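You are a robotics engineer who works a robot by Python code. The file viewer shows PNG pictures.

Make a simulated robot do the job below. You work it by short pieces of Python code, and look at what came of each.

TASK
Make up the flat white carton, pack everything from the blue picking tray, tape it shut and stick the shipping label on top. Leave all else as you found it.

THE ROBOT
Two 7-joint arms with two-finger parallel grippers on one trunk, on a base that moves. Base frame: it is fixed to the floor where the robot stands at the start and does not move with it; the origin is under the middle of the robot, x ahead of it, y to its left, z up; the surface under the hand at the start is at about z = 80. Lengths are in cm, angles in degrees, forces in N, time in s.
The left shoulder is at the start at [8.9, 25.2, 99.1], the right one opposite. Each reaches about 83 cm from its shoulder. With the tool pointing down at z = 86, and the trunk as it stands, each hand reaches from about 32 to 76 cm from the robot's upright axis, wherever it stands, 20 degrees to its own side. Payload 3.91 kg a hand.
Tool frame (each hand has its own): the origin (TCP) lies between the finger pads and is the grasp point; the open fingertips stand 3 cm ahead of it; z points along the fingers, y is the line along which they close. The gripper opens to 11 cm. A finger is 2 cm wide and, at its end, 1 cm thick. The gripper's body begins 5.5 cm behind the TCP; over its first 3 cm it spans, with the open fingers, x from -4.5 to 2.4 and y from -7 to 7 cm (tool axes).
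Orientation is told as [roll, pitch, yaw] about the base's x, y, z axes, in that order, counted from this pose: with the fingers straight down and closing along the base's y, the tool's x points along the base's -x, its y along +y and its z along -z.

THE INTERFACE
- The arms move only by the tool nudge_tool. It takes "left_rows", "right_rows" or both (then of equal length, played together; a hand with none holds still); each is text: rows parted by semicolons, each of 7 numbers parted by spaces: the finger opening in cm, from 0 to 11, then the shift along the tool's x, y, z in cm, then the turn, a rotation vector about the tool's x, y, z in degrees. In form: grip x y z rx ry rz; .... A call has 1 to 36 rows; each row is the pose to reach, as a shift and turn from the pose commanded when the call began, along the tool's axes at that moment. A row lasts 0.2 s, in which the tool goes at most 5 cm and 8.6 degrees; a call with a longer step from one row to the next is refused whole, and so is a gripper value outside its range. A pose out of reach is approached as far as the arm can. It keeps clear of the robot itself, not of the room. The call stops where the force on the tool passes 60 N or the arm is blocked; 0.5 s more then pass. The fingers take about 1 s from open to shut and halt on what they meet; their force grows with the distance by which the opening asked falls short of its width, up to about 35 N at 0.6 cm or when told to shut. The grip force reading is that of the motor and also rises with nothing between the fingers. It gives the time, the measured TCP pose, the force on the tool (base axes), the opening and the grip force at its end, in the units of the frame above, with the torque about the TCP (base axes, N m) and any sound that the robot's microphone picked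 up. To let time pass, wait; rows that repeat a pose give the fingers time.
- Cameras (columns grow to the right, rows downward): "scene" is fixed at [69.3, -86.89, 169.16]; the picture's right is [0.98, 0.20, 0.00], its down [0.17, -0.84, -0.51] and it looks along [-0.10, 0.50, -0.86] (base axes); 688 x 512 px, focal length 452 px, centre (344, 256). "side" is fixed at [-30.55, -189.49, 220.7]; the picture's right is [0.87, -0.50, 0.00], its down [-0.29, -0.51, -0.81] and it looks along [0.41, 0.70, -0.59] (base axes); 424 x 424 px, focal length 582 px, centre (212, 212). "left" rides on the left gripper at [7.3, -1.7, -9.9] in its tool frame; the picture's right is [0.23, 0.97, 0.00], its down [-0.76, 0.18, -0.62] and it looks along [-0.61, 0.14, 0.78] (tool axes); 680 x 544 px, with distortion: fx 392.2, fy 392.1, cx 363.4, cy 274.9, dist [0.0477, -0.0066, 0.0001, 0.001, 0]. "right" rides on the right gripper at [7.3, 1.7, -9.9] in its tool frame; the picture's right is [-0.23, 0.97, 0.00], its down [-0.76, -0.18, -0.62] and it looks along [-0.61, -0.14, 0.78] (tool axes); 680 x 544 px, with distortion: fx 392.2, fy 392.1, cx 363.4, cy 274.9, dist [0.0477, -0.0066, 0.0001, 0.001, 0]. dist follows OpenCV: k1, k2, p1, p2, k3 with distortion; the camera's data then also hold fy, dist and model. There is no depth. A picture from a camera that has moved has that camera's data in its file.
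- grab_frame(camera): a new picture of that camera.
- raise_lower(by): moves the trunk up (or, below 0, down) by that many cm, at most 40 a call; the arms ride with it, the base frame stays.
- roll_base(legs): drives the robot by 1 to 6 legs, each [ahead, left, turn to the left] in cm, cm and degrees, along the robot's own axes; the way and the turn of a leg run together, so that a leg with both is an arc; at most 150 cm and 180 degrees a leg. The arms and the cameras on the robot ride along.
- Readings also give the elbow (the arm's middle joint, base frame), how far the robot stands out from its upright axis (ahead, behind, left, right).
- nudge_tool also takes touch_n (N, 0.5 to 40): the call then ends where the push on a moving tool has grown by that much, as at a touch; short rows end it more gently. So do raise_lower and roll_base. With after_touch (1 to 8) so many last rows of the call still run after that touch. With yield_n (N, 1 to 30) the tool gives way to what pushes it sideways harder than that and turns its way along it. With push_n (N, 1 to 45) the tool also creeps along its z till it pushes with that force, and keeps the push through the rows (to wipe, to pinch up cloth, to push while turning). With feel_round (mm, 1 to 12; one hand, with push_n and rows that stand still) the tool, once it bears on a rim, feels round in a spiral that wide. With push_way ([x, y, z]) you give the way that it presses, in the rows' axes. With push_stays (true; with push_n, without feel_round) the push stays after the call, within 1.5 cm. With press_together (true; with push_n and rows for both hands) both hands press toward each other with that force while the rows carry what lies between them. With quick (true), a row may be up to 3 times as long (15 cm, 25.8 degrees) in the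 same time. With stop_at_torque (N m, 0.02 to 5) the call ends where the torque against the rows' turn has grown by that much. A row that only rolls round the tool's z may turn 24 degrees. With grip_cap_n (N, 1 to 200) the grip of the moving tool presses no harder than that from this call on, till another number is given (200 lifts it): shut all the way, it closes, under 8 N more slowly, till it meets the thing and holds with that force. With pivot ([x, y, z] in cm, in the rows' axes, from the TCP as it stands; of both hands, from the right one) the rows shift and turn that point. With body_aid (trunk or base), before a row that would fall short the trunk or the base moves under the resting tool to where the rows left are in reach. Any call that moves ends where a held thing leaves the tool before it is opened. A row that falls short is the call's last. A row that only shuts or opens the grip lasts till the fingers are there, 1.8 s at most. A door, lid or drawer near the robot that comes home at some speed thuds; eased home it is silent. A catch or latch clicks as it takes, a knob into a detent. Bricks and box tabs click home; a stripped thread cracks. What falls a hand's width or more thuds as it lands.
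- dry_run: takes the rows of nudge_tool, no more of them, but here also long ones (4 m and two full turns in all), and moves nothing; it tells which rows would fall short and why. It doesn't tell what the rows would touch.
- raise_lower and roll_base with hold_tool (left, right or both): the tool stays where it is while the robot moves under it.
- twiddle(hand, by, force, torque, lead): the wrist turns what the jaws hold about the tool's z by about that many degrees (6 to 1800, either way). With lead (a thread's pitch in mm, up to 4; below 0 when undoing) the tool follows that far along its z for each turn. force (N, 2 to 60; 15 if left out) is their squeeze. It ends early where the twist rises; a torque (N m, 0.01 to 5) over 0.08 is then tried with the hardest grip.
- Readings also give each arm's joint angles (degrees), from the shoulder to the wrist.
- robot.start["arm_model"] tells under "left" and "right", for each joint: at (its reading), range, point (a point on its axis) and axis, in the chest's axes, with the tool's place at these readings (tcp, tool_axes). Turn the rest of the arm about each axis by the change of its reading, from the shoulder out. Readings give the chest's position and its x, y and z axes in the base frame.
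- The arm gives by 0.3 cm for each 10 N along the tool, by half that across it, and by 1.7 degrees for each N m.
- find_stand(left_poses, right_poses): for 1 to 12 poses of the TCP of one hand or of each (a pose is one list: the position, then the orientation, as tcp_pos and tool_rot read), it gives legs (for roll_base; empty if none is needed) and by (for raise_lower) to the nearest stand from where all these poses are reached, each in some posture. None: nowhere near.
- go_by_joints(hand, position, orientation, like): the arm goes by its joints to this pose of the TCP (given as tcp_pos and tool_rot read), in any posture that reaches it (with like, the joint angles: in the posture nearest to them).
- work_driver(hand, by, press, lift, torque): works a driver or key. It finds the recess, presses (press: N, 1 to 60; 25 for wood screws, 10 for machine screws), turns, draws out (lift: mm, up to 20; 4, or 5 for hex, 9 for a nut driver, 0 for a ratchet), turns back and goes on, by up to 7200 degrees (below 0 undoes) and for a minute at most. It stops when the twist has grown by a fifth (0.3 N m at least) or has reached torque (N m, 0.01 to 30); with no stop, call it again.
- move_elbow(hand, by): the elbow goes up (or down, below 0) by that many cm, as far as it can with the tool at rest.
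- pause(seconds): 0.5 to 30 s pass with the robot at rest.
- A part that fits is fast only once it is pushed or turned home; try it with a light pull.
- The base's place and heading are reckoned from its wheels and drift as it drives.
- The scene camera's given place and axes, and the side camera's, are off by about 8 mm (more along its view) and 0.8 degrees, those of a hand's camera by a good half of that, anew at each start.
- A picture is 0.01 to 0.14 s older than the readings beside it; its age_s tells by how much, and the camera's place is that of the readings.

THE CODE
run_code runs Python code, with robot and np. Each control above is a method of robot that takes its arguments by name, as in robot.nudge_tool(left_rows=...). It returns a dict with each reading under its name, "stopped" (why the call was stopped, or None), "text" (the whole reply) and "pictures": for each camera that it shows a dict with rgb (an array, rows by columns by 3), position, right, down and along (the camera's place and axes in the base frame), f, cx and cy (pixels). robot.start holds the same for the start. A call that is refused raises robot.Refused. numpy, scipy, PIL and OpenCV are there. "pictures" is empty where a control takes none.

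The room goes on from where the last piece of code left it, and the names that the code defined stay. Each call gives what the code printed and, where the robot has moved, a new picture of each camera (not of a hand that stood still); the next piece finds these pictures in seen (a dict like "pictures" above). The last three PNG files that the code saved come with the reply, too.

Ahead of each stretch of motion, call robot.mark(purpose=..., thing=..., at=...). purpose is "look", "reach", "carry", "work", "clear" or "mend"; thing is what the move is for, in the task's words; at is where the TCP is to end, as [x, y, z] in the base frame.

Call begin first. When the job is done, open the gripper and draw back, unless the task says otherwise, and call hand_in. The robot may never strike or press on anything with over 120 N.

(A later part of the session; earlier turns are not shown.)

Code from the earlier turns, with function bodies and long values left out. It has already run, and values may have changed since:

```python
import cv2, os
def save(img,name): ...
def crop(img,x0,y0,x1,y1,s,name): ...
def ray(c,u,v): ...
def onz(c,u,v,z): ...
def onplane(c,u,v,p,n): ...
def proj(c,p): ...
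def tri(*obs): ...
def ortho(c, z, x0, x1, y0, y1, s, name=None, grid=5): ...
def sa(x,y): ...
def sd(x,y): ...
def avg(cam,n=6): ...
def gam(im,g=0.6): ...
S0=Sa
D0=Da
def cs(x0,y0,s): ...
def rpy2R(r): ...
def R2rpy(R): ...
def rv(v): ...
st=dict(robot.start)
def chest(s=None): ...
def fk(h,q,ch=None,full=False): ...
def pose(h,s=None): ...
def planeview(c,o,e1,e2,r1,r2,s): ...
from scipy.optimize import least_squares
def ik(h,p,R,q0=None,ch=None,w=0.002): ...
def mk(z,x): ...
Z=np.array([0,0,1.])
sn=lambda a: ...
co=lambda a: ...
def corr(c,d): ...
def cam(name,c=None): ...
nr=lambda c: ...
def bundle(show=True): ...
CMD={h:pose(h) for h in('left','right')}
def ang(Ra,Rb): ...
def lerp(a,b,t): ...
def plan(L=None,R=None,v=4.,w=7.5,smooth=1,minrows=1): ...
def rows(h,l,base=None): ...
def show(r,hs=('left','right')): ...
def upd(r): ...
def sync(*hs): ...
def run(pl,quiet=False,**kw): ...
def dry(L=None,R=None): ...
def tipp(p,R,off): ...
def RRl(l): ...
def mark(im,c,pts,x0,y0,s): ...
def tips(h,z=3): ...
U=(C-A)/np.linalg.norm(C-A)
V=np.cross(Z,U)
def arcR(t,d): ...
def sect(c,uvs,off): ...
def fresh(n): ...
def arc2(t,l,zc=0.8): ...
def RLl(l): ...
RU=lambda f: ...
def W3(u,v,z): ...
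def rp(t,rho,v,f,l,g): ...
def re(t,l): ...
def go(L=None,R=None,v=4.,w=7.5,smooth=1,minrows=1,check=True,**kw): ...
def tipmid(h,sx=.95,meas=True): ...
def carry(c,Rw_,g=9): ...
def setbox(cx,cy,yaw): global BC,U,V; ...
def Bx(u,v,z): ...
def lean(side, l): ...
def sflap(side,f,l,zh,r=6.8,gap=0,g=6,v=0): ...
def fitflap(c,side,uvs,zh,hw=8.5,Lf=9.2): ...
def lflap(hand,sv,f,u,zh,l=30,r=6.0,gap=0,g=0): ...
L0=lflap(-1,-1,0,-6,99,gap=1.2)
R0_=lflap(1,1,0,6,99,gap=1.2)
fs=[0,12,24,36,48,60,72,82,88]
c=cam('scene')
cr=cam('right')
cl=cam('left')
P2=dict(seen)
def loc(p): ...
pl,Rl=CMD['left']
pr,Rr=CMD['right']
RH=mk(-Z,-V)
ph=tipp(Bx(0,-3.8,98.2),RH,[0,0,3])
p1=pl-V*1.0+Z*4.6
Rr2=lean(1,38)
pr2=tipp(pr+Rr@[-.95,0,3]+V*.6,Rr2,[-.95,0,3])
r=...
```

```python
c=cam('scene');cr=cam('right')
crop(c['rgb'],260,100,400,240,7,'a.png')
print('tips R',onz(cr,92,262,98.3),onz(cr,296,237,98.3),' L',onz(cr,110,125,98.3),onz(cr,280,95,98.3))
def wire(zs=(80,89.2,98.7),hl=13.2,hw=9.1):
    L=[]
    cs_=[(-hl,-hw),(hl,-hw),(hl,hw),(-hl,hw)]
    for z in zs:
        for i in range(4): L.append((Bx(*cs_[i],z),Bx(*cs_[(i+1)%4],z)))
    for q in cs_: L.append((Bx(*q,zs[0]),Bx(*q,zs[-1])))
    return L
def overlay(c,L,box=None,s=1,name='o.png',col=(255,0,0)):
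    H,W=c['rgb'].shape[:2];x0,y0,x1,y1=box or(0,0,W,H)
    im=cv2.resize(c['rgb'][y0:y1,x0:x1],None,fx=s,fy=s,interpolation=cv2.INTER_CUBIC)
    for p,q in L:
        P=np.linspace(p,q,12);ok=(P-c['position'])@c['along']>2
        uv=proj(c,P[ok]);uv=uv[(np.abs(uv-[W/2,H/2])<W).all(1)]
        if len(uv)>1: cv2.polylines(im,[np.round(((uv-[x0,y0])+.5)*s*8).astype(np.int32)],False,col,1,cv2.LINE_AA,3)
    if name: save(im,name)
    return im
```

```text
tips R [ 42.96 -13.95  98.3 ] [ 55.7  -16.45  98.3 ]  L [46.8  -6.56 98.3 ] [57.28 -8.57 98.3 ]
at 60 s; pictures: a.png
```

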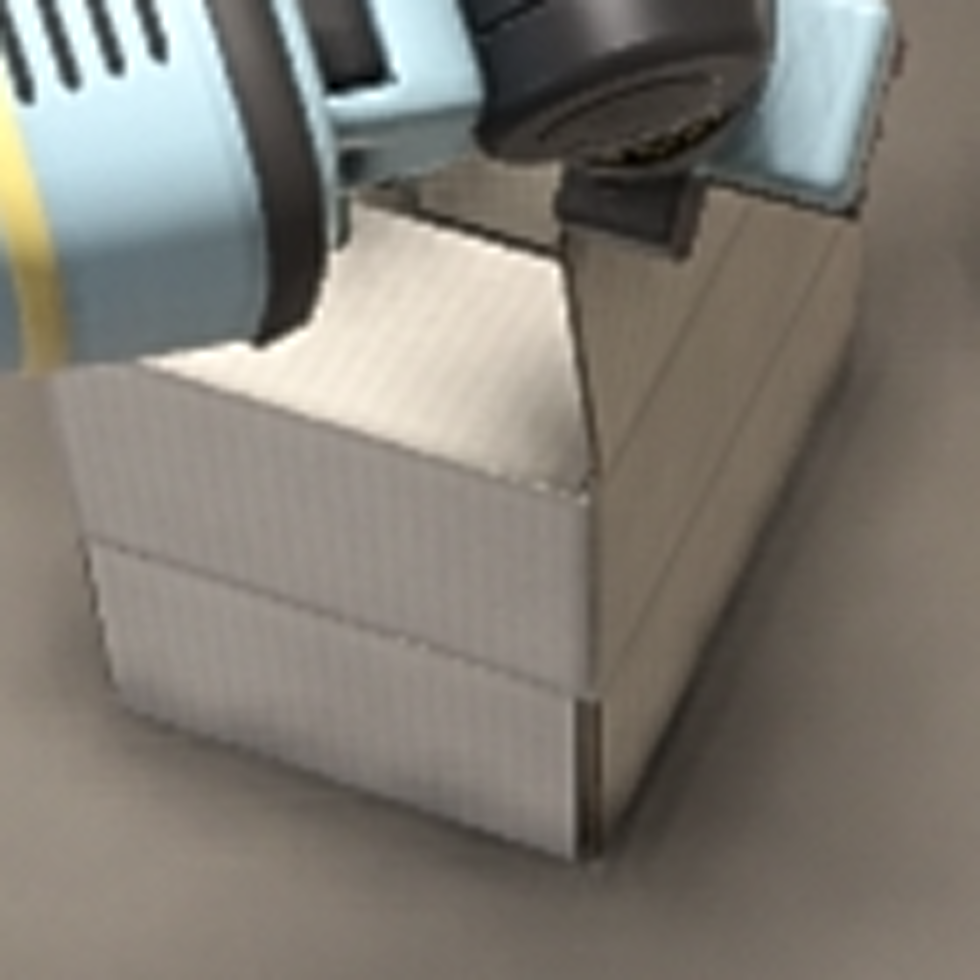

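```python
def fitbox(obs):
    # obs: (cam,(u,v,z),(px,py))
    def f(x):
        setbox(*x);return np.concatenate([proj(c,Bx(*m))-uv for c,m,uv in obs])
    s=least_squares(f,[BC[0],BC[1],np.degrees(np.arctan2(V[1],V[0]))]);setbox(*s.x);print('box',s.x,'res',s.fun);return s.x
a=cs(260,100,7)
fitbox([(c,(13.2,-9.1,89.2),a(80,538)),(c,(13.2,9.1,89.2),a(598,703)),(c,(13.2,9.1,98.8),a(596,496)),(c,(13.2,8.5,80),a(577,860)),(c,(13.2,-8.5,80),a(118,700)),(cr,(3.85,-8.5,98.3),(92,262))])
overlay(c,wire(),(250,60,410,240),5,'a.png');overlay(cr,wire()+[(Bx(s*3.85,-8.5,98.3),Bx(s*3.85,8.5,98.3)) for s in(-1,1)],None,1,'b.png')
print('right tip',loc(CMD['right'][0]+CMD['right'][1]@[-.95,0,3]),'left',loc(CMD['left'][0]))
```

```text
box [ 52.02 -11.8  -11.02] res [-0.1  -1.26 -0.58 -0.35  0.09  0.28 -0.22 -0.01  1.59  0.94 -0.11  0.19]
right tip [  5.26   9.85 104.75] left [  0.53  -3.76 101.2 ]
at 60 s; pictures: a.png, b.png
```

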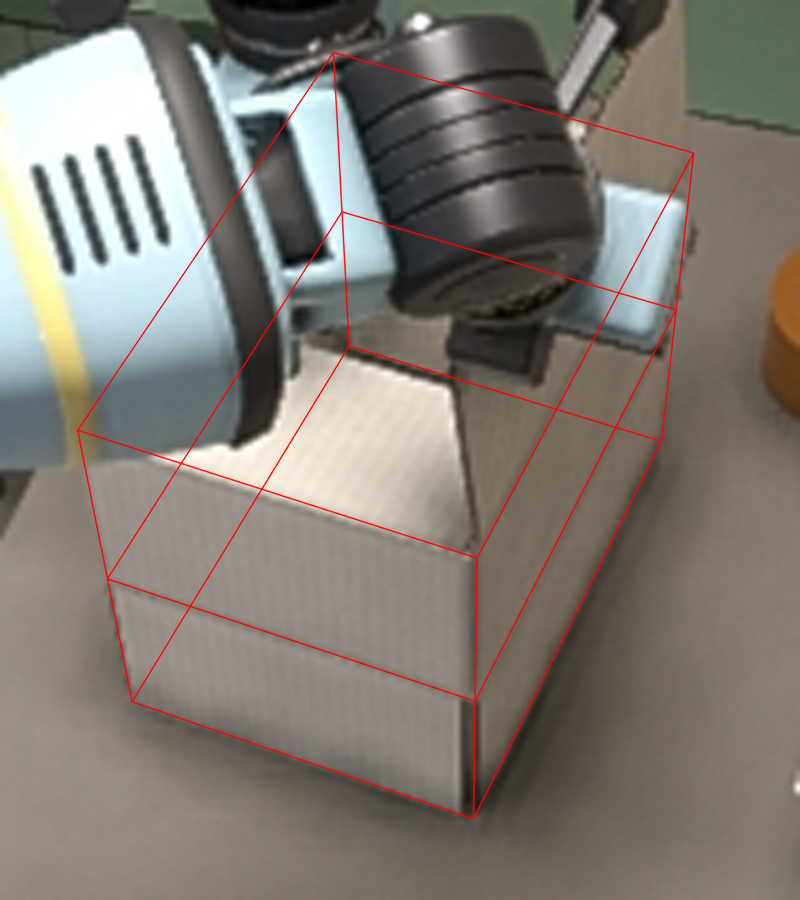

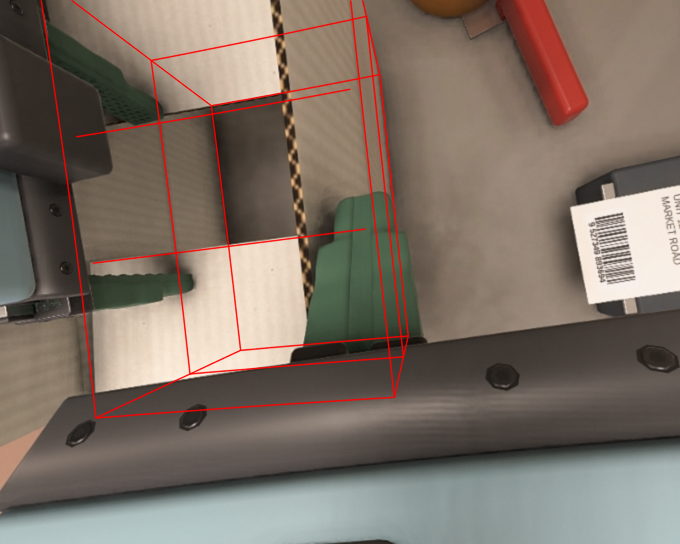

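```python
fs=[(2,5.8),(12,5.7),(24,5.55),(36,5.4),(48,5.25),(60,5.1),(72,5.0),(82,5.0),(88,5.0)]
Rw=[lflap(1,1,f,5.5,99,l=38,r=q) for f,q in fs]
RH=mk(-Z,-V);ph=tipp(Bx(0,-3.9,98.0),RH,[0,0,3])
robot.mark(purpose='work',thing='long bottom flaps of the carton',at=list(Rw[-1][0]))
r=go([(ph,RH,9.3)]*len(Rw),Rw,v=.8,smooth=0,touch_n=10)
```

```text
[left off by [ 0.27 -0.23  0.01], 1.1 deg]
  [right off by [0.7  0.06 2.89], 0.3 deg]
t 63.8 stopped: stopped in row 10 (right hand): the force on the tool changed by as much as was asked; the commanded pose now lies on the row's line, as far along as the tool got
  left [48.46, -11.29, 101.01] [-0.7, -0.8, -10.6] F [-0.4, -0.9, 1.0] T [-0.04, 0.03, 0.02] w 9.23 gf 0.0 q [106, -8, -86, 66, -95, 92, -117]
  right [55.35, -18.98, 105.24] [-0.2, 38.3, -101.2] F [1.3, -0.5, 1.1] T [-0.06, 0.08, 0.03] w 0.0 gf 27.8 q [111, 50, -94, 91, -62, 59, -46]
  | left joints allow a turn about the tool's z of: [50.0, -290.0] / right joints allow a turn about the tool's z of: [250.0, -130.0] / stopped in row 10 (right hand): the force on the tool changed by as much as was asked; the commanded pose now lies on the row's line, as far along as the tool got
at 64 s; pictures: scene, right, left, side
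```

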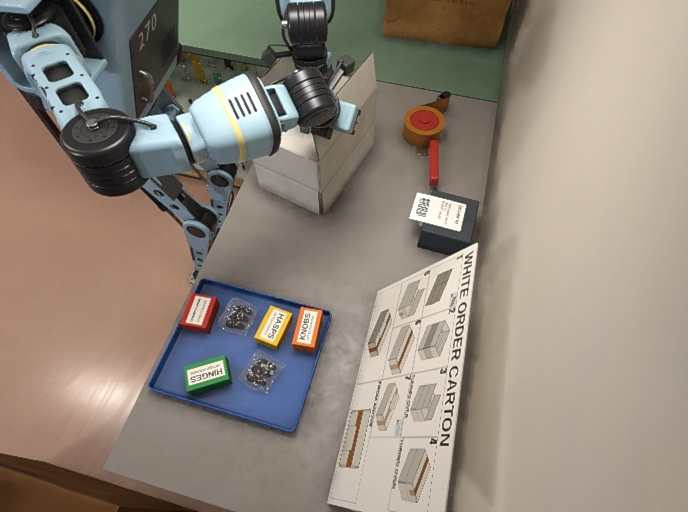

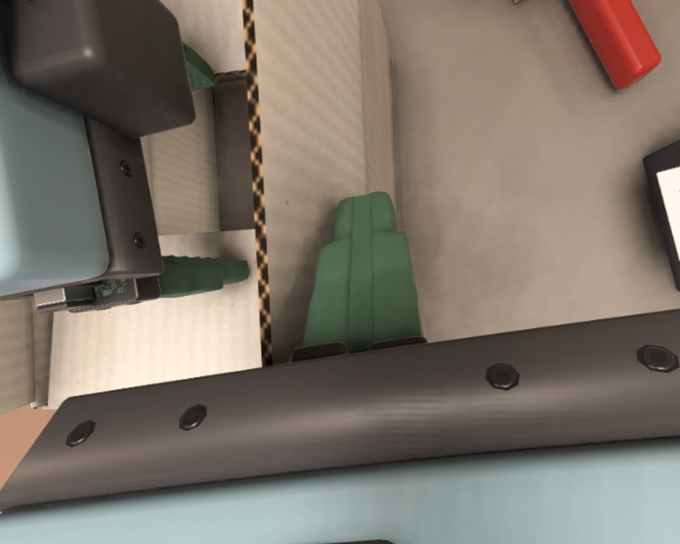

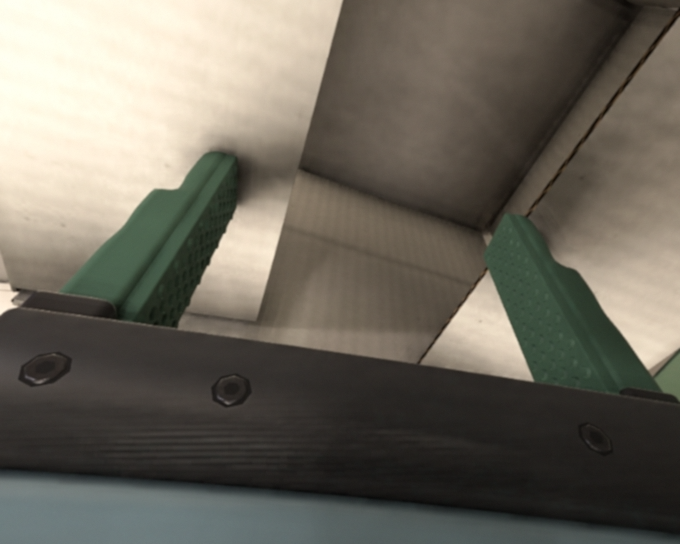

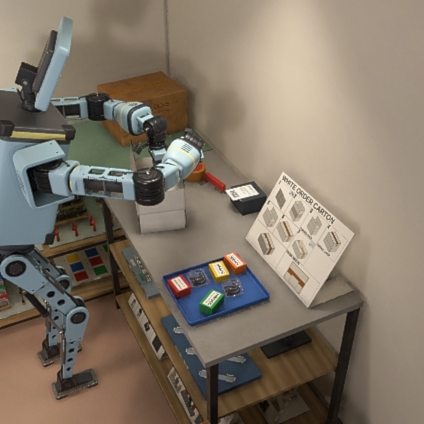

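```python
c=cam('scene');cr=cam('right');cl=cam('left')
crop(c['rgb'],240,40,400,225,6,'a.png')
```

```text
at 64 s; pictures: a.png
```

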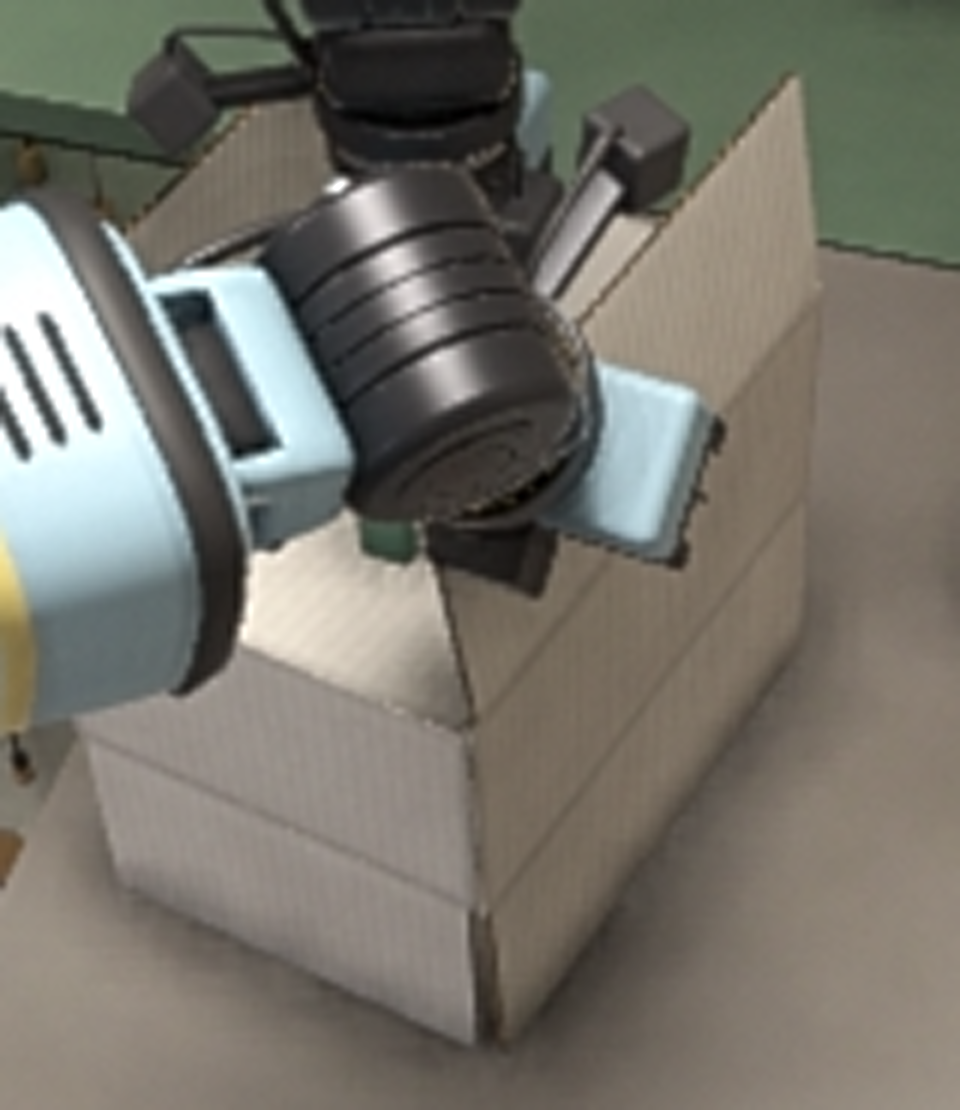

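```python
a=cs(240,40,6)
fitbox([(c,(13.2,-9.1,89.2),a(82,733)),(c,(13.2,9.1,89.2),a(484,912)),(c,(13.2,9.1,98.8),a(472,732)),(c,(13.2,8.5,80),a(474,1042)),(c,(13.2,-8.5,80),a(122,885)),(c,(-13.2,9.1,99),a(820,290)),(cr,(13.05,-8.5,98.7),(47,408))])
def flapL(sv,f,zh=99): 
    t=lambda u:Bx(u,sv*(8.95-9*sn(f)),zh+9*co(f));return [(t(-12.8),t(12.8)),(t(12.8),Bx(12.8,sv*8.95,zh)),(t(-12.8),Bx(-12.8,sv*8.95,zh))]
def fitlong(c,sv,uvs,zh=99):
    def f(x):
        p,q=flapL(sv,x[0],zh)[0];o=[]
        for uv in uvs:
            oo,dd=ray(c,*uv);nn=np.cross(q-p,p-oo);o.append(dd@nn/np.linalg.norm(nn)*c['f'])
        return o
    s=least_squares(f,[20.]);return s.x[0],s.fun
print(fitlong(cr,1,[(248,0),(266,360)]),fitlong(c,1,[a(795,75),a(585,325)]),fitlong(c,-1,[a(255,108),a(135,218)]))
ff=fitlong(cr,1,[(248,0),(266,360)])[0]
overlay(c,wire()+flapL(1,ff),(240,40,400,225),5,'a.png');overlay(cr,wire()+flapL(1,ff),None,1,'b.png')
print('right tip',loc(CMD['right'][0]+CMD['right'][1]@[-.95,0,3]),'left',loc(CMD['left'][0]))
```

```text
box [ 47.71  -9.84 -18.42] res [-1.54 -1.78 -2.11 -0.84 -2.07 -0.2  -0.96  0.44 -0.07 -1.01 -0.43 -1.9   2.12 -0.24]
(np.float64(7.098952492978501), array([ 0.84, -0.72])) (np.float64(5.724476371073156), array([-0.2 ,  0.18])) (np.float64(7.638690355200362), array([ 0.47, -0.45]))
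right tip [  5.15   9.99 102.3 ] left [  1.14   1.17 101.01]
at 64 s; pictures: a.png, b.png
```

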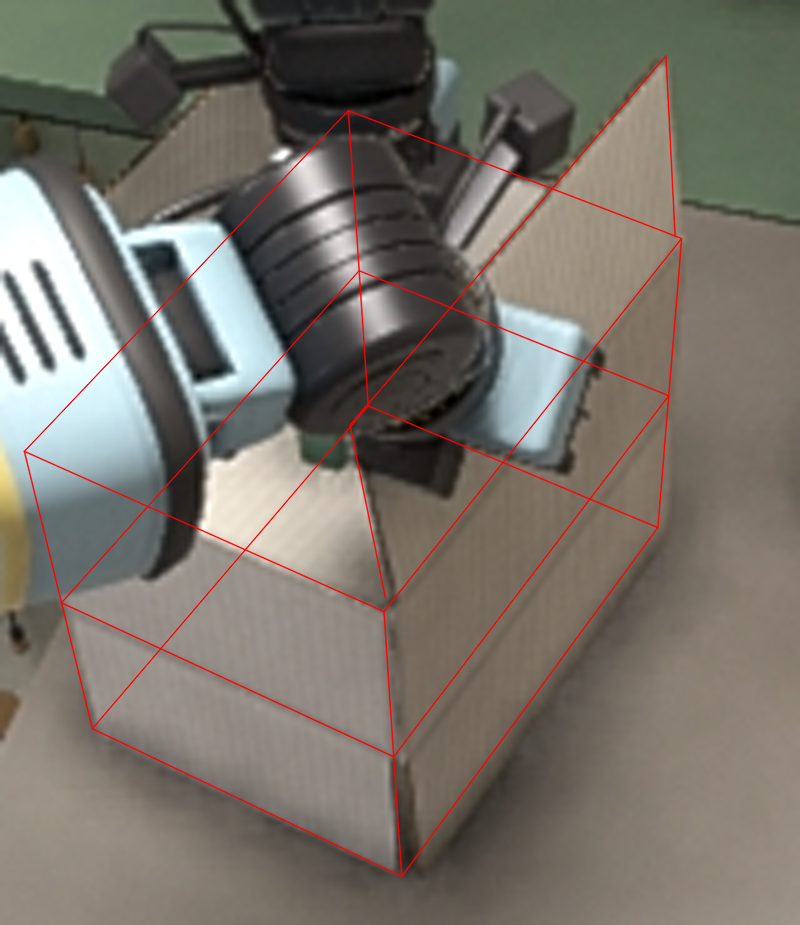

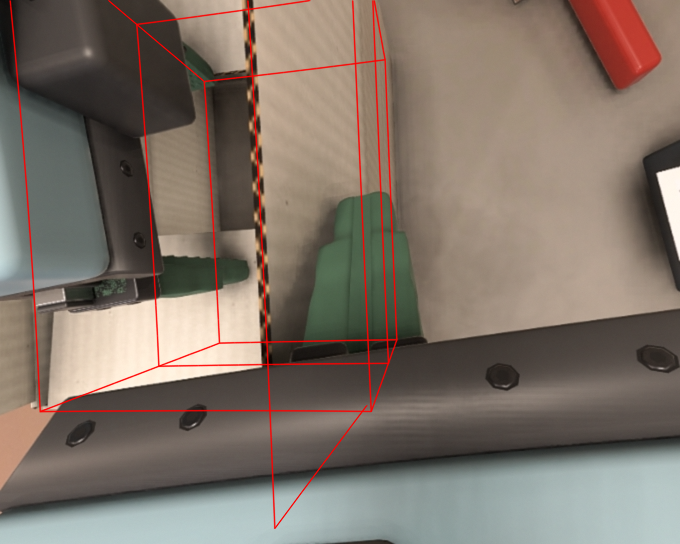

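```python
setbox(47.9,-9.9,-18.2)
sync();pl,Rl=CMD['left'];pr,Rr=CMD['right']
L0=sflap(-1,72,26,98.6);R0_=sflap(1,72,26,98.6)
robot.mark(purpose='mend',thing='short bottom flaps of the carton',at=list(R0_[0]))
Rm=lerp((pl,Rl,0),L0,.5)[1]
r=go([(pl+Z*4-U*1.5,Rl,9),(L0[0]+Z*4.5+U*2.5,Rm,7.5),(L0[0]+Z*3,L0[1],6),(L0[0]+Z*1.5,L0[1],6),L0],
     [(pr+V*1+Z*4+U*1,Rr,0),(pr+V*.3+Z*9.5+U*2,Rr,1),(R0_[0]+Z*9+V*3+U*1,lean(1,32),4),(R0_[0]+Z*5,R0_[1],6),R0_],v=3,smooth=0,quiet=True)
seq=[(85,25,6.8),(100,23,6.7),(115,20,6.6),(130,15,6.5),(143,10,6.4),(154,6,6.3),(165,2,6.2),(175,0,6.2)]
Lw=[sflap(-1,f,l,98.6,r=q) for f,l,q in seq];Rw=[sflap(1,f,l,98.6,r=q) for f,l,q in seq]
if not r['stopped']: r=go(Lw,Rw,v=1.5,smooth=0)
```

```text
[right off by [0.19 0.12 0.23], 0.6 deg]
t 69.6 stopped: None
  left [51.35, 0.71, 95.67] [-0.3, 0.3, 71.6] F [-2.9, -8.5, 0.9] T [-0.17, 0.13, 0.08] w 5.96 gf 0.1 q [100, 10, -88, 79, -98, 88, -40]
  right [44.54, -20.58, 95.75] [-0.4, 0.4, -108.1] F [2.8, 6.9, 0.4] T [0.23, -0.06, -0.11] w 6.03 gf 0.2 q [118, 44, -112, 112, -89, 73, -6]
  | left joints allow a turn about the tool's z of: [130.0, -220.0] / right joints allow a turn about the tool's z of: [180.0, -160.0]
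at 70 s; pictures: scene, right, left, side
```

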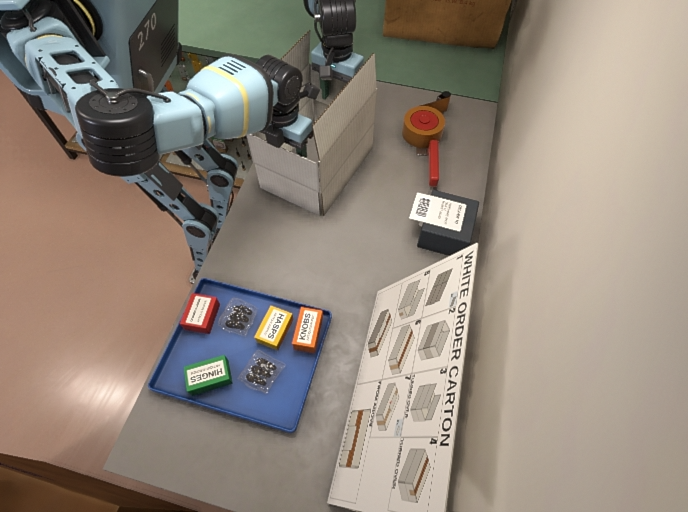

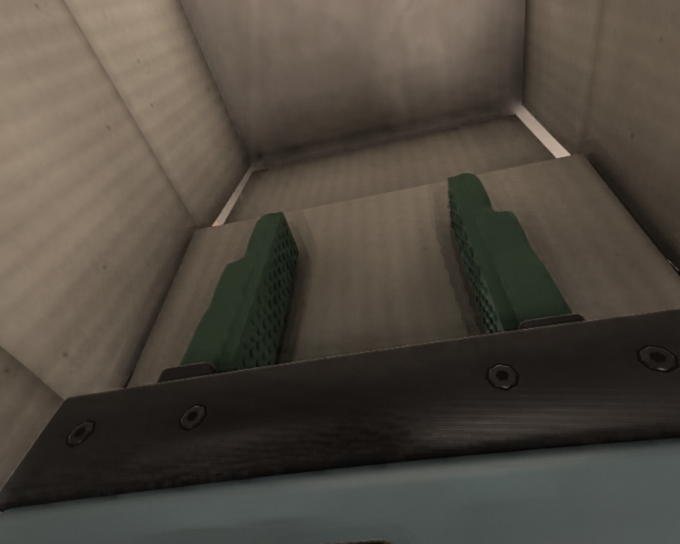

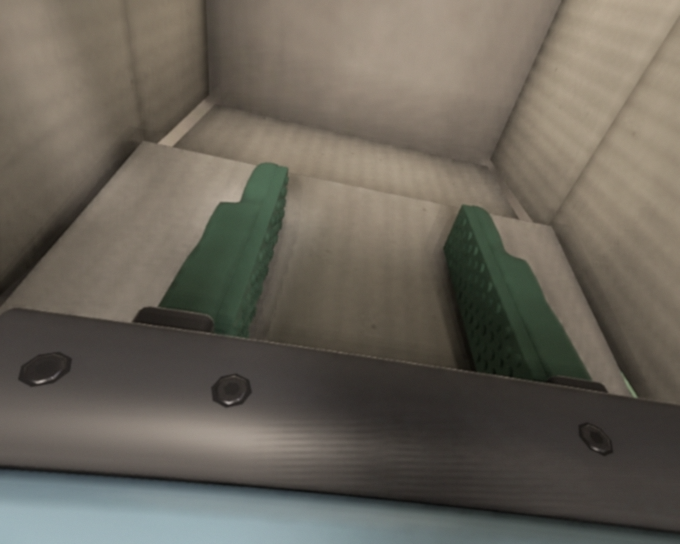

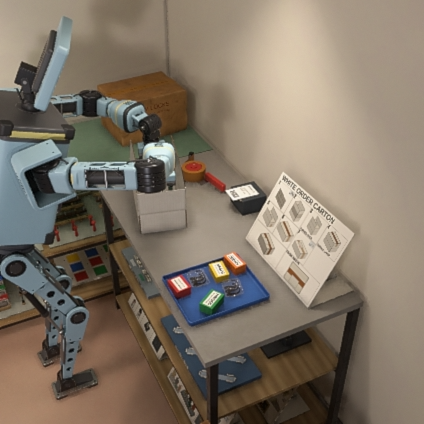

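```python
c=cam('scene');d=cam('side')
crop(gam(c['rgb'],.7),100,100,300,300,5,'a.png');crop(gam(d['rgb'],.7),0,220,200,424,5,'b.png');crop(gam(P2['left']['rgb'],.7),400,150,680,420,3,'c.png')
print(st['stands out'])
```

```text
[57.4, 28.0, 34.6, 53.7]
at 70 s; pictures: a.png, b.png, c.png
```

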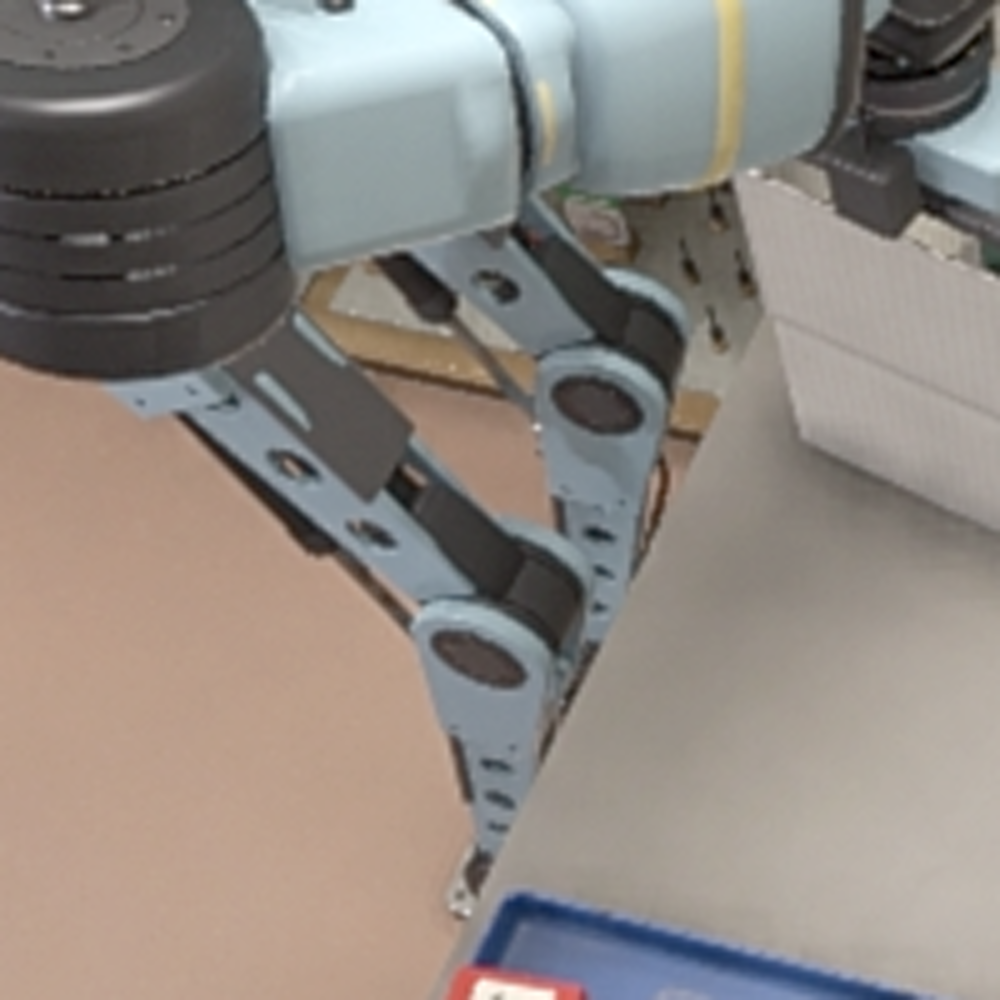

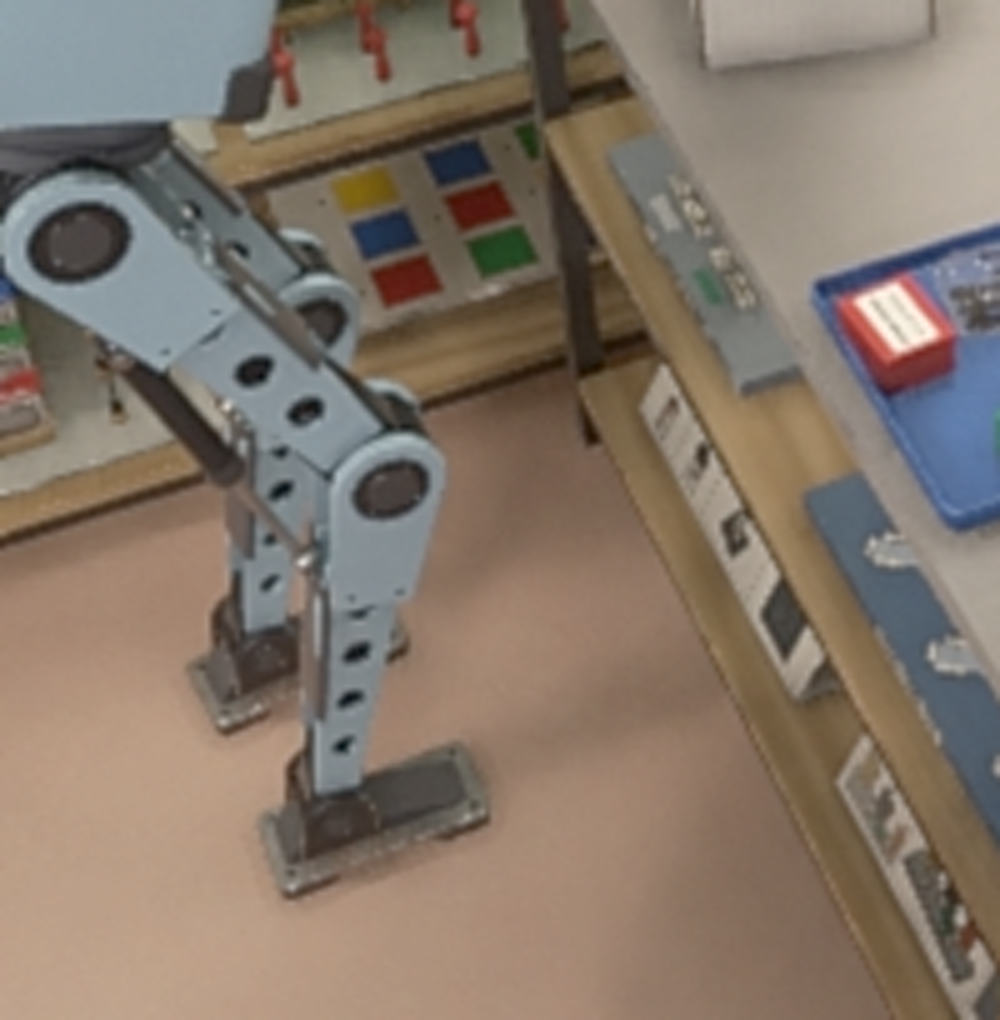

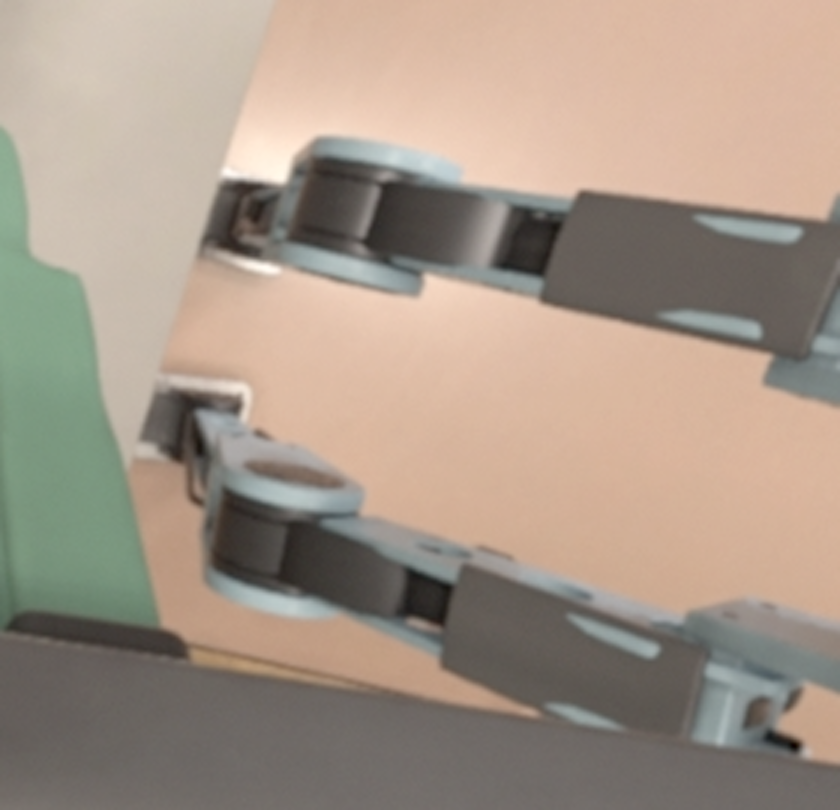

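```python
a=cs(100,100,5);b=cs(0,220,5)
print('R knee',tri((c,*a(477,657)),(d,*b(388,488))),'L knee',tri((c,*a(596,405)),(d,*b(320,322))))
print('toe',onz(d,*b(488,815),0),onz(d,*b(458,748),1.5),'table leg foot',onz(d,*b(590,443),0))
for z in(45,50,55): print('shelf',onz(d,*b(546,122),z))
print('table edge',onz(c,*a(770,318),80),onz(c,*a(495,885),80),'green edge',onz(c,302,66,80),onz(c,497,101,80))
cl2=cam('left',P2['left']);print('knee fronts',onz(cl2,400+290/3,150+205/3,47),onz(cl2,400+208/3,150+540/3,47))
Sg=cam('scene',S0);Dg=cam('side',D0);a=cs(395,85,10);b=cs(175,145,12)
G={n:tri((Sg,*a(*p)),(Dg,*b(*q)))[0] for n,p,q in [('roll',(297,353),(226,262)),('roller',(513,92),(197,98)),('blade',(440,128),(182,125)),('hend',(398,926),(585,484)),('hstart',(390,555),(385,337))]};print(G)
f_=G['hstart']-G['hend'];f_[2]=0;f_/=np.linalg.norm(f_)
def gunR(gam_,f=None):
    f=f_ if f is None else f
    return mk(f*sn(gam_)-Z*co(gam_),f*co(gam_)+Z*sn(gam_))
pg=G['hstart']-f_*5.5;pg[2]=84
for gm in(35,45,55): print(gm,robot.find_stand(right_poses=[list(pg)+list(R2rpy(gunR(gm)))])['text'])
```

```text
R knee (array([  6.28, -15.36,  44.42]), array([0.05, 0.05])) L knee (array([ 7.53,  5.53, 45.64]), array([0.05, 0.05]))
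toe [  9.62 -15.28   0.  ] [ 9.67 -7.89  1.5 ] table leg foot [36.05 24.23  0.  ]
shelf [35.29 22.34 45.  ]
shelf [33.42 16.31 50.  ]
shelf [31.55 10.28 55.  ]
table edge [ 31.71 -12.73  80.  ] [ 29.54 -47.09  80.  ] green edge [34.61 27.52 80.  ] [93.16 24.02 80.  ]
knee fronts [ 13.33 -10.7   47.  ] [13.08 11.66 47.  ]
{'roll': array([73.26,  6.31, 85.24]), 'roller': array([77.97, 17.34, 85.35]), 'blade': array([76.09, 14.98, 85.84]), 'hend': array([ 77.85, -11.79,  84.28]), 'hstart': array([76.47,  0.24, 84.4 ])}
35 legs: [[0.0, -7.5, 0.0], [0.0, 0.0, 60.0]]
by: -20.0
45 legs: [[0.0, -7.5, 0.0], [0.0, 0.0, 60.0]]
by: -20.0
55 legs: [[0.0, -15.0, 0.0], [0.0, 0.0, 60.0]]
by: -30.0
at 70 s; pictures: scene, side
```

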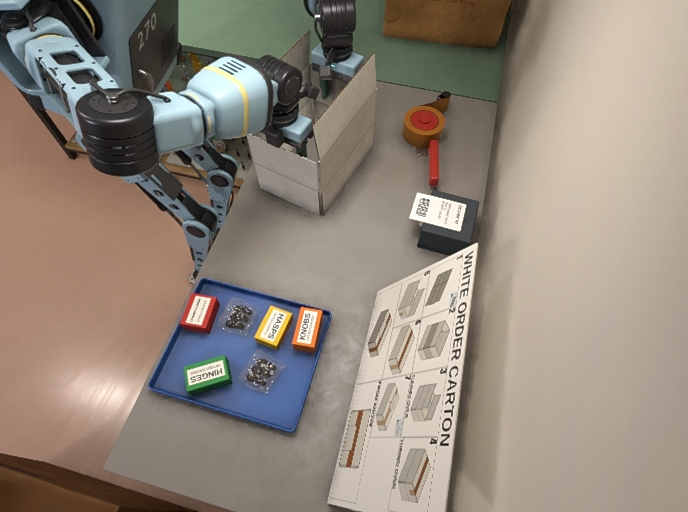

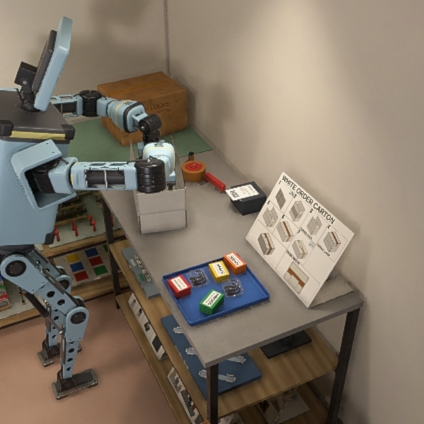

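```python
def both(fn): return [fn(-1)],[fn(1)]
Lw=[];Rw=[]
for s,dz in((0.1,.7),(.5,.8),(.95,.7),(1,-.05)):
    setbox(47.9+2.1*s,-9.9+2.9*s,-18.2+24.2*s)
    Lw.append(sflap(-1,174,0,98.6+dz,r=6.2));Rw.append(sflap(1,174,0,98.6+dz,r=6.2))
robot.mark(purpose='carry',thing='flat white carton',at=list(Rw[-1][0]))
r=go(Lw,Rw,v=1.2,w=4,smooth=0)
back=[(160,4,6.3),(145,10,6.4),(130,15,6.4),(115,20,6.5),(100,25,6.6),(85,28,6.7),(68,32,6.8)]
robot.mark(purpose='clear',thing='short bottom flaps of the carton',at=list(sflap(1,68,32,98.6)[0]))
if not r['stopped']: r=go([sflap(-1,f,l,98.6,r=q) for f,l,q in back],[sflap(1,f,l,98.6,r=q) for f,l,q in back],v=1.7,smooth=0)
```

```text
[left off by [-0.01  0.03  0.38], 0.6 deg]
t 71.4 stopped: None
  left [48.81, 4.23, 95.88] [-0.3, 0.4, 95.7] F [0.5, -5.2, 0.7] T [-0.16, -0.03, 0.01] w 5.96 gf 0.0 q [100, 18, -87, 90, -99, 90, -12]
  right [51.22, -18.11, 95.7] [-0.4, 0.2, -84.0] F [-0.7, 5.9, 1.3] T [0.17, 0.03, -0.13] w 6.03 gf 0.0 q [116, 35, -110, 94, -85, 74, -38]
  | left joints allow a turn about the tool's z of: [160.0, -190.0] / right joints allow a turn about the tool's z of: [210.0, -130.0]
t 73.3 stopped: None
  left [49.07, 1.49, 104.22] [-0.1, 31.6, 95.9] F [0.1, -0.3, 0.3] T [0.0, -0.02, 0.0] w 5.96 gf 0.1 q [95, 28, -72, 100, -92, 73, -16]
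  right [50.75, -15.35, 104.18] [-0.4, 31.9, -84.0] F [-0.2, -0.2, -0.5] T [0.03, -0.05, -0.01] w 6.03 gf 0.0 q [112, 45, -95, 95, -63, 67, -52]
  | left joints allow a turn about the tool's z of: [150.0, -190.0] / right joints allow a turn about the tool's z of: [250.0, -120.0]
at 73 s; pictures: scene, right, left, side
```

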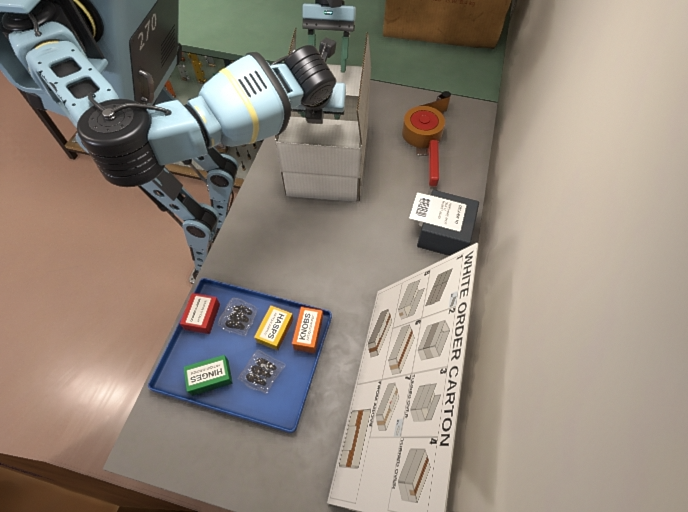

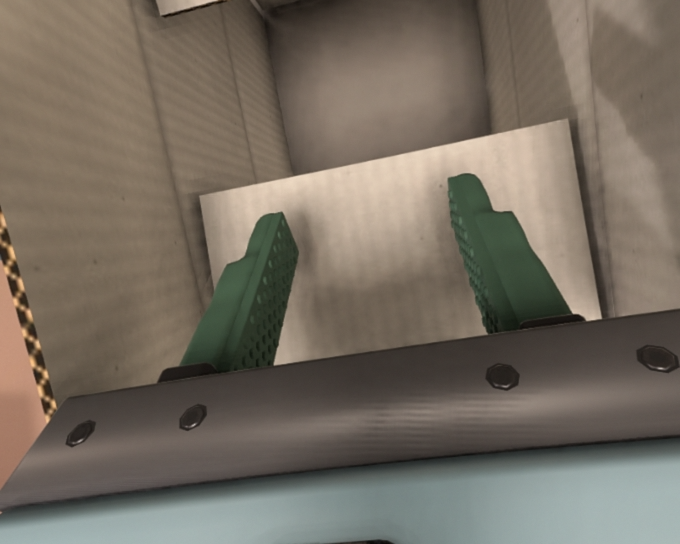

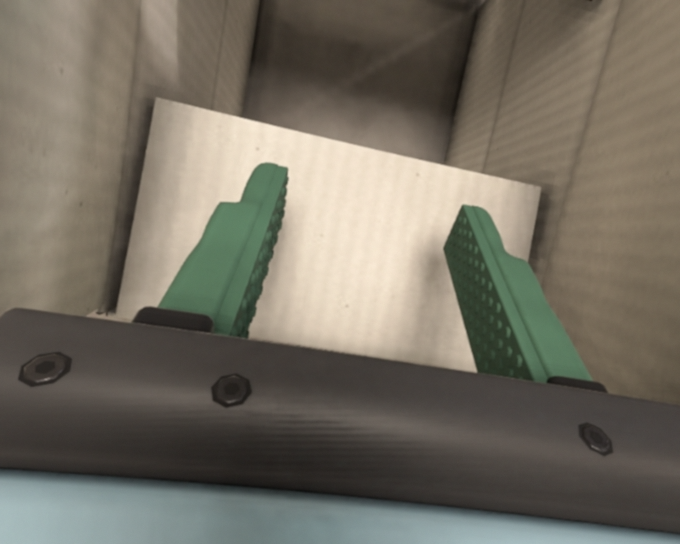

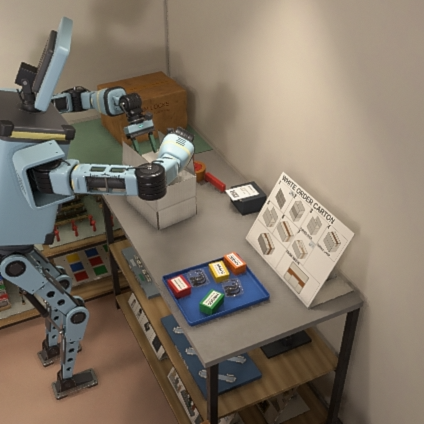

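```python
print(fitflap(cam('right'),1,np.array([(200,195),(568,119)]),98.6),fitflap(cam('left'),-1,np.array([(156,97),(541,186)]),98.6))
Ln=42
L0=lflap(-1,-1,4,.3,99,l=Ln,r=7.0,gap=1.3);R0_=lflap(1,1,4,-.3,99,l=Ln,r=7.0,gap=1.3)
robot.mark(purpose='reach',thing='long bottom flaps of the carton',at=list(R0_[0]))
r=go([(L0[0]+V*6+Z*3.4-U*4.5,L0[1],2.5),(L0[0]+V*2.8+Z*3.8-U*2,L0[1],.8),(L0[0]+Z*3.3-U*.5,L0[1],0),L0],[(R0_[0]-V*6+Z*3.4+U*4.5,R0_[1],2.5),(R0_[0]-V*2.8+Z*3.8+U*2,R0_[1],.8),(R0_[0]+Z*3.3+U*.5,R0_[1],0),R0_],v=2.5,smooth=0,quiet=True)
fs=[(4,7),(14,7),(26,6.9),(38,6.8),(50,6.7),(62,6.6),(72,6.5)]
robot.mark(purpose='work',thing='long bottom flaps of the carton',at=list(lflap(1,1,88,0,99)[0]))
if not r['stopped']: r=go([lflap(-1,-1,f,.3-f/100,99,l=Ln,r=q) for f,q in fs],[lflap(1,1,f,-.3+f/100,99,l=Ln,r=q) for f,q in fs],v=.8,smooth=0,touch_n=14)
```

```text
(array([97.22,  0.17,  0.28,  8.54]), np.float64(1.3937259050112218)) (array([95.8 ,  0.28, -0.1 ,  8.52]), np.float64(0.559303396692638))
  [left off by [-0.23 -0.03  0.2 ], 0.6 deg]
  [right off by [0.17 0.05 0.37], 0.7 deg]
t 79.9 stopped: None
  left [46.7, -5.62, 104.5] [0.3, 42.4, 95.8] F [-4.2, -4.0, 2.6] T [-0.15, 0.07, -0.06] w 0.01 gf 27.8 q [92, 22, -71, 102, -97, 63, -10]
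  right [53.24, -8.36, 104.67] [0.0, 42.7, -83.8] F [3.5, 5.6, 3.5] T [0.17, -0.12, -0.09] w 0.01 gf 26.9 q [108, 37, -91, 87, -57, 60, -56]
  | left joints allow a turn about the tool's z of: [160.0, -180.0] / right joints allow a turn about the tool's z of: [260.0, -120.0]
at 80 s; pictures: scene, right, left, side
```

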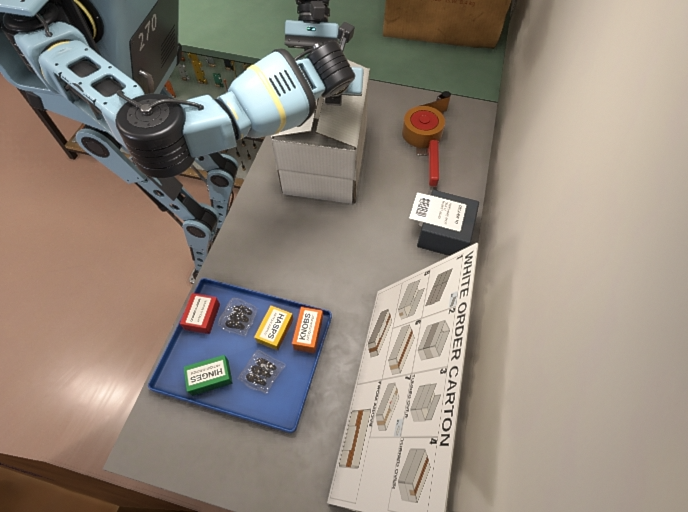

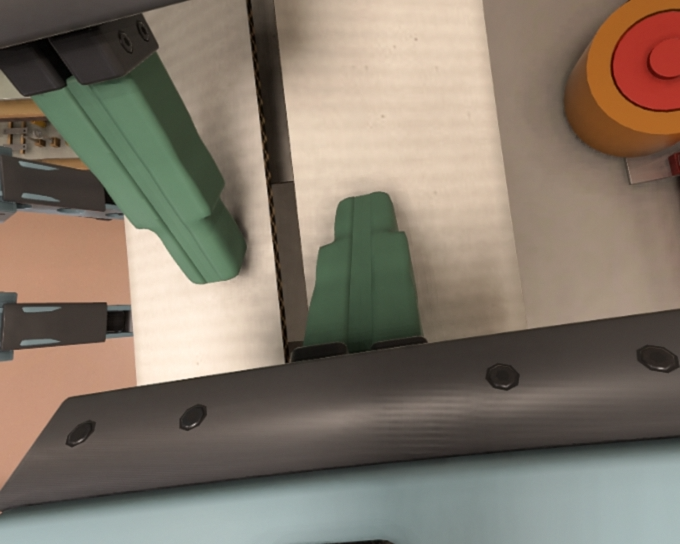

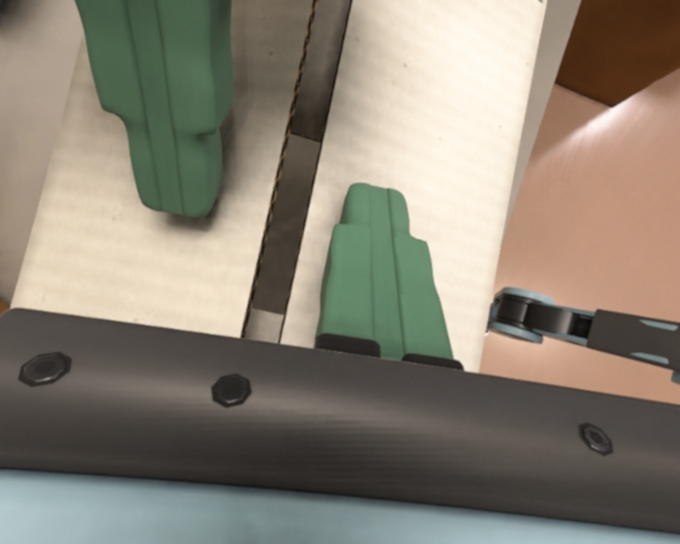

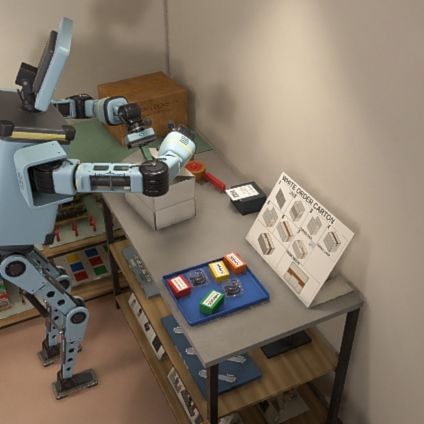

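```python
fs=[(80,6.4),(88,6.3),(96,6.3)]
r=go([lflap(-1,-1,f,-.3,99,l=Ln,r=q) for f,q in fs],[lflap(1,1,f,.3,99,l=Ln,r=q) for f,q in fs],v=.4,smooth=0,touch_n=9)
print(loc(tipmid('left',-.95)),loc(tipmid('right',-.95)))
```

```text
[left off by [0.03 0.   0.93], 0.4 deg]
  [right off by [-0.04  0.03  0.86], 0.7 deg]
t 82.4 stopped: stopped in row 8 (right hand): the force on the tool changed by as much as was asked; the commanded pose now lies on the row's line, as far along as the tool got
  left [47.22, -5.68, 102.42] [-0.3, 42.3, 95.6] F [-0.1, 0.0, 3.3] T [-0.07, 0.03, -0.01] w 0.01 gf 27.4 q [90, 22, -72, 101, -98, 61, -12]
  right [52.77, -8.29, 102.35] [0.2, 42.6, -83.6] F [0.8, -0.6, 4.0] T [0.0, -0.01, 0.01] w 0.01 gf 27.2 q [106, 37, -91, 88, -58, 59, -57]
  | left joints allow a turn about the tool's z of: [160.0, -210.0] / right joints allow a turn about the tool's z of: [270.0, -120.0] / stopped in row 8 (right hand): the force on the tool changed by as much as was asked; the commanded pose now lies on the row's line, as far along as the tool got
[-0.29 -2.62 99.56] [ 0.24  2.62 99.5 ]
at 82 s; pictures: scene, right, left, side
```

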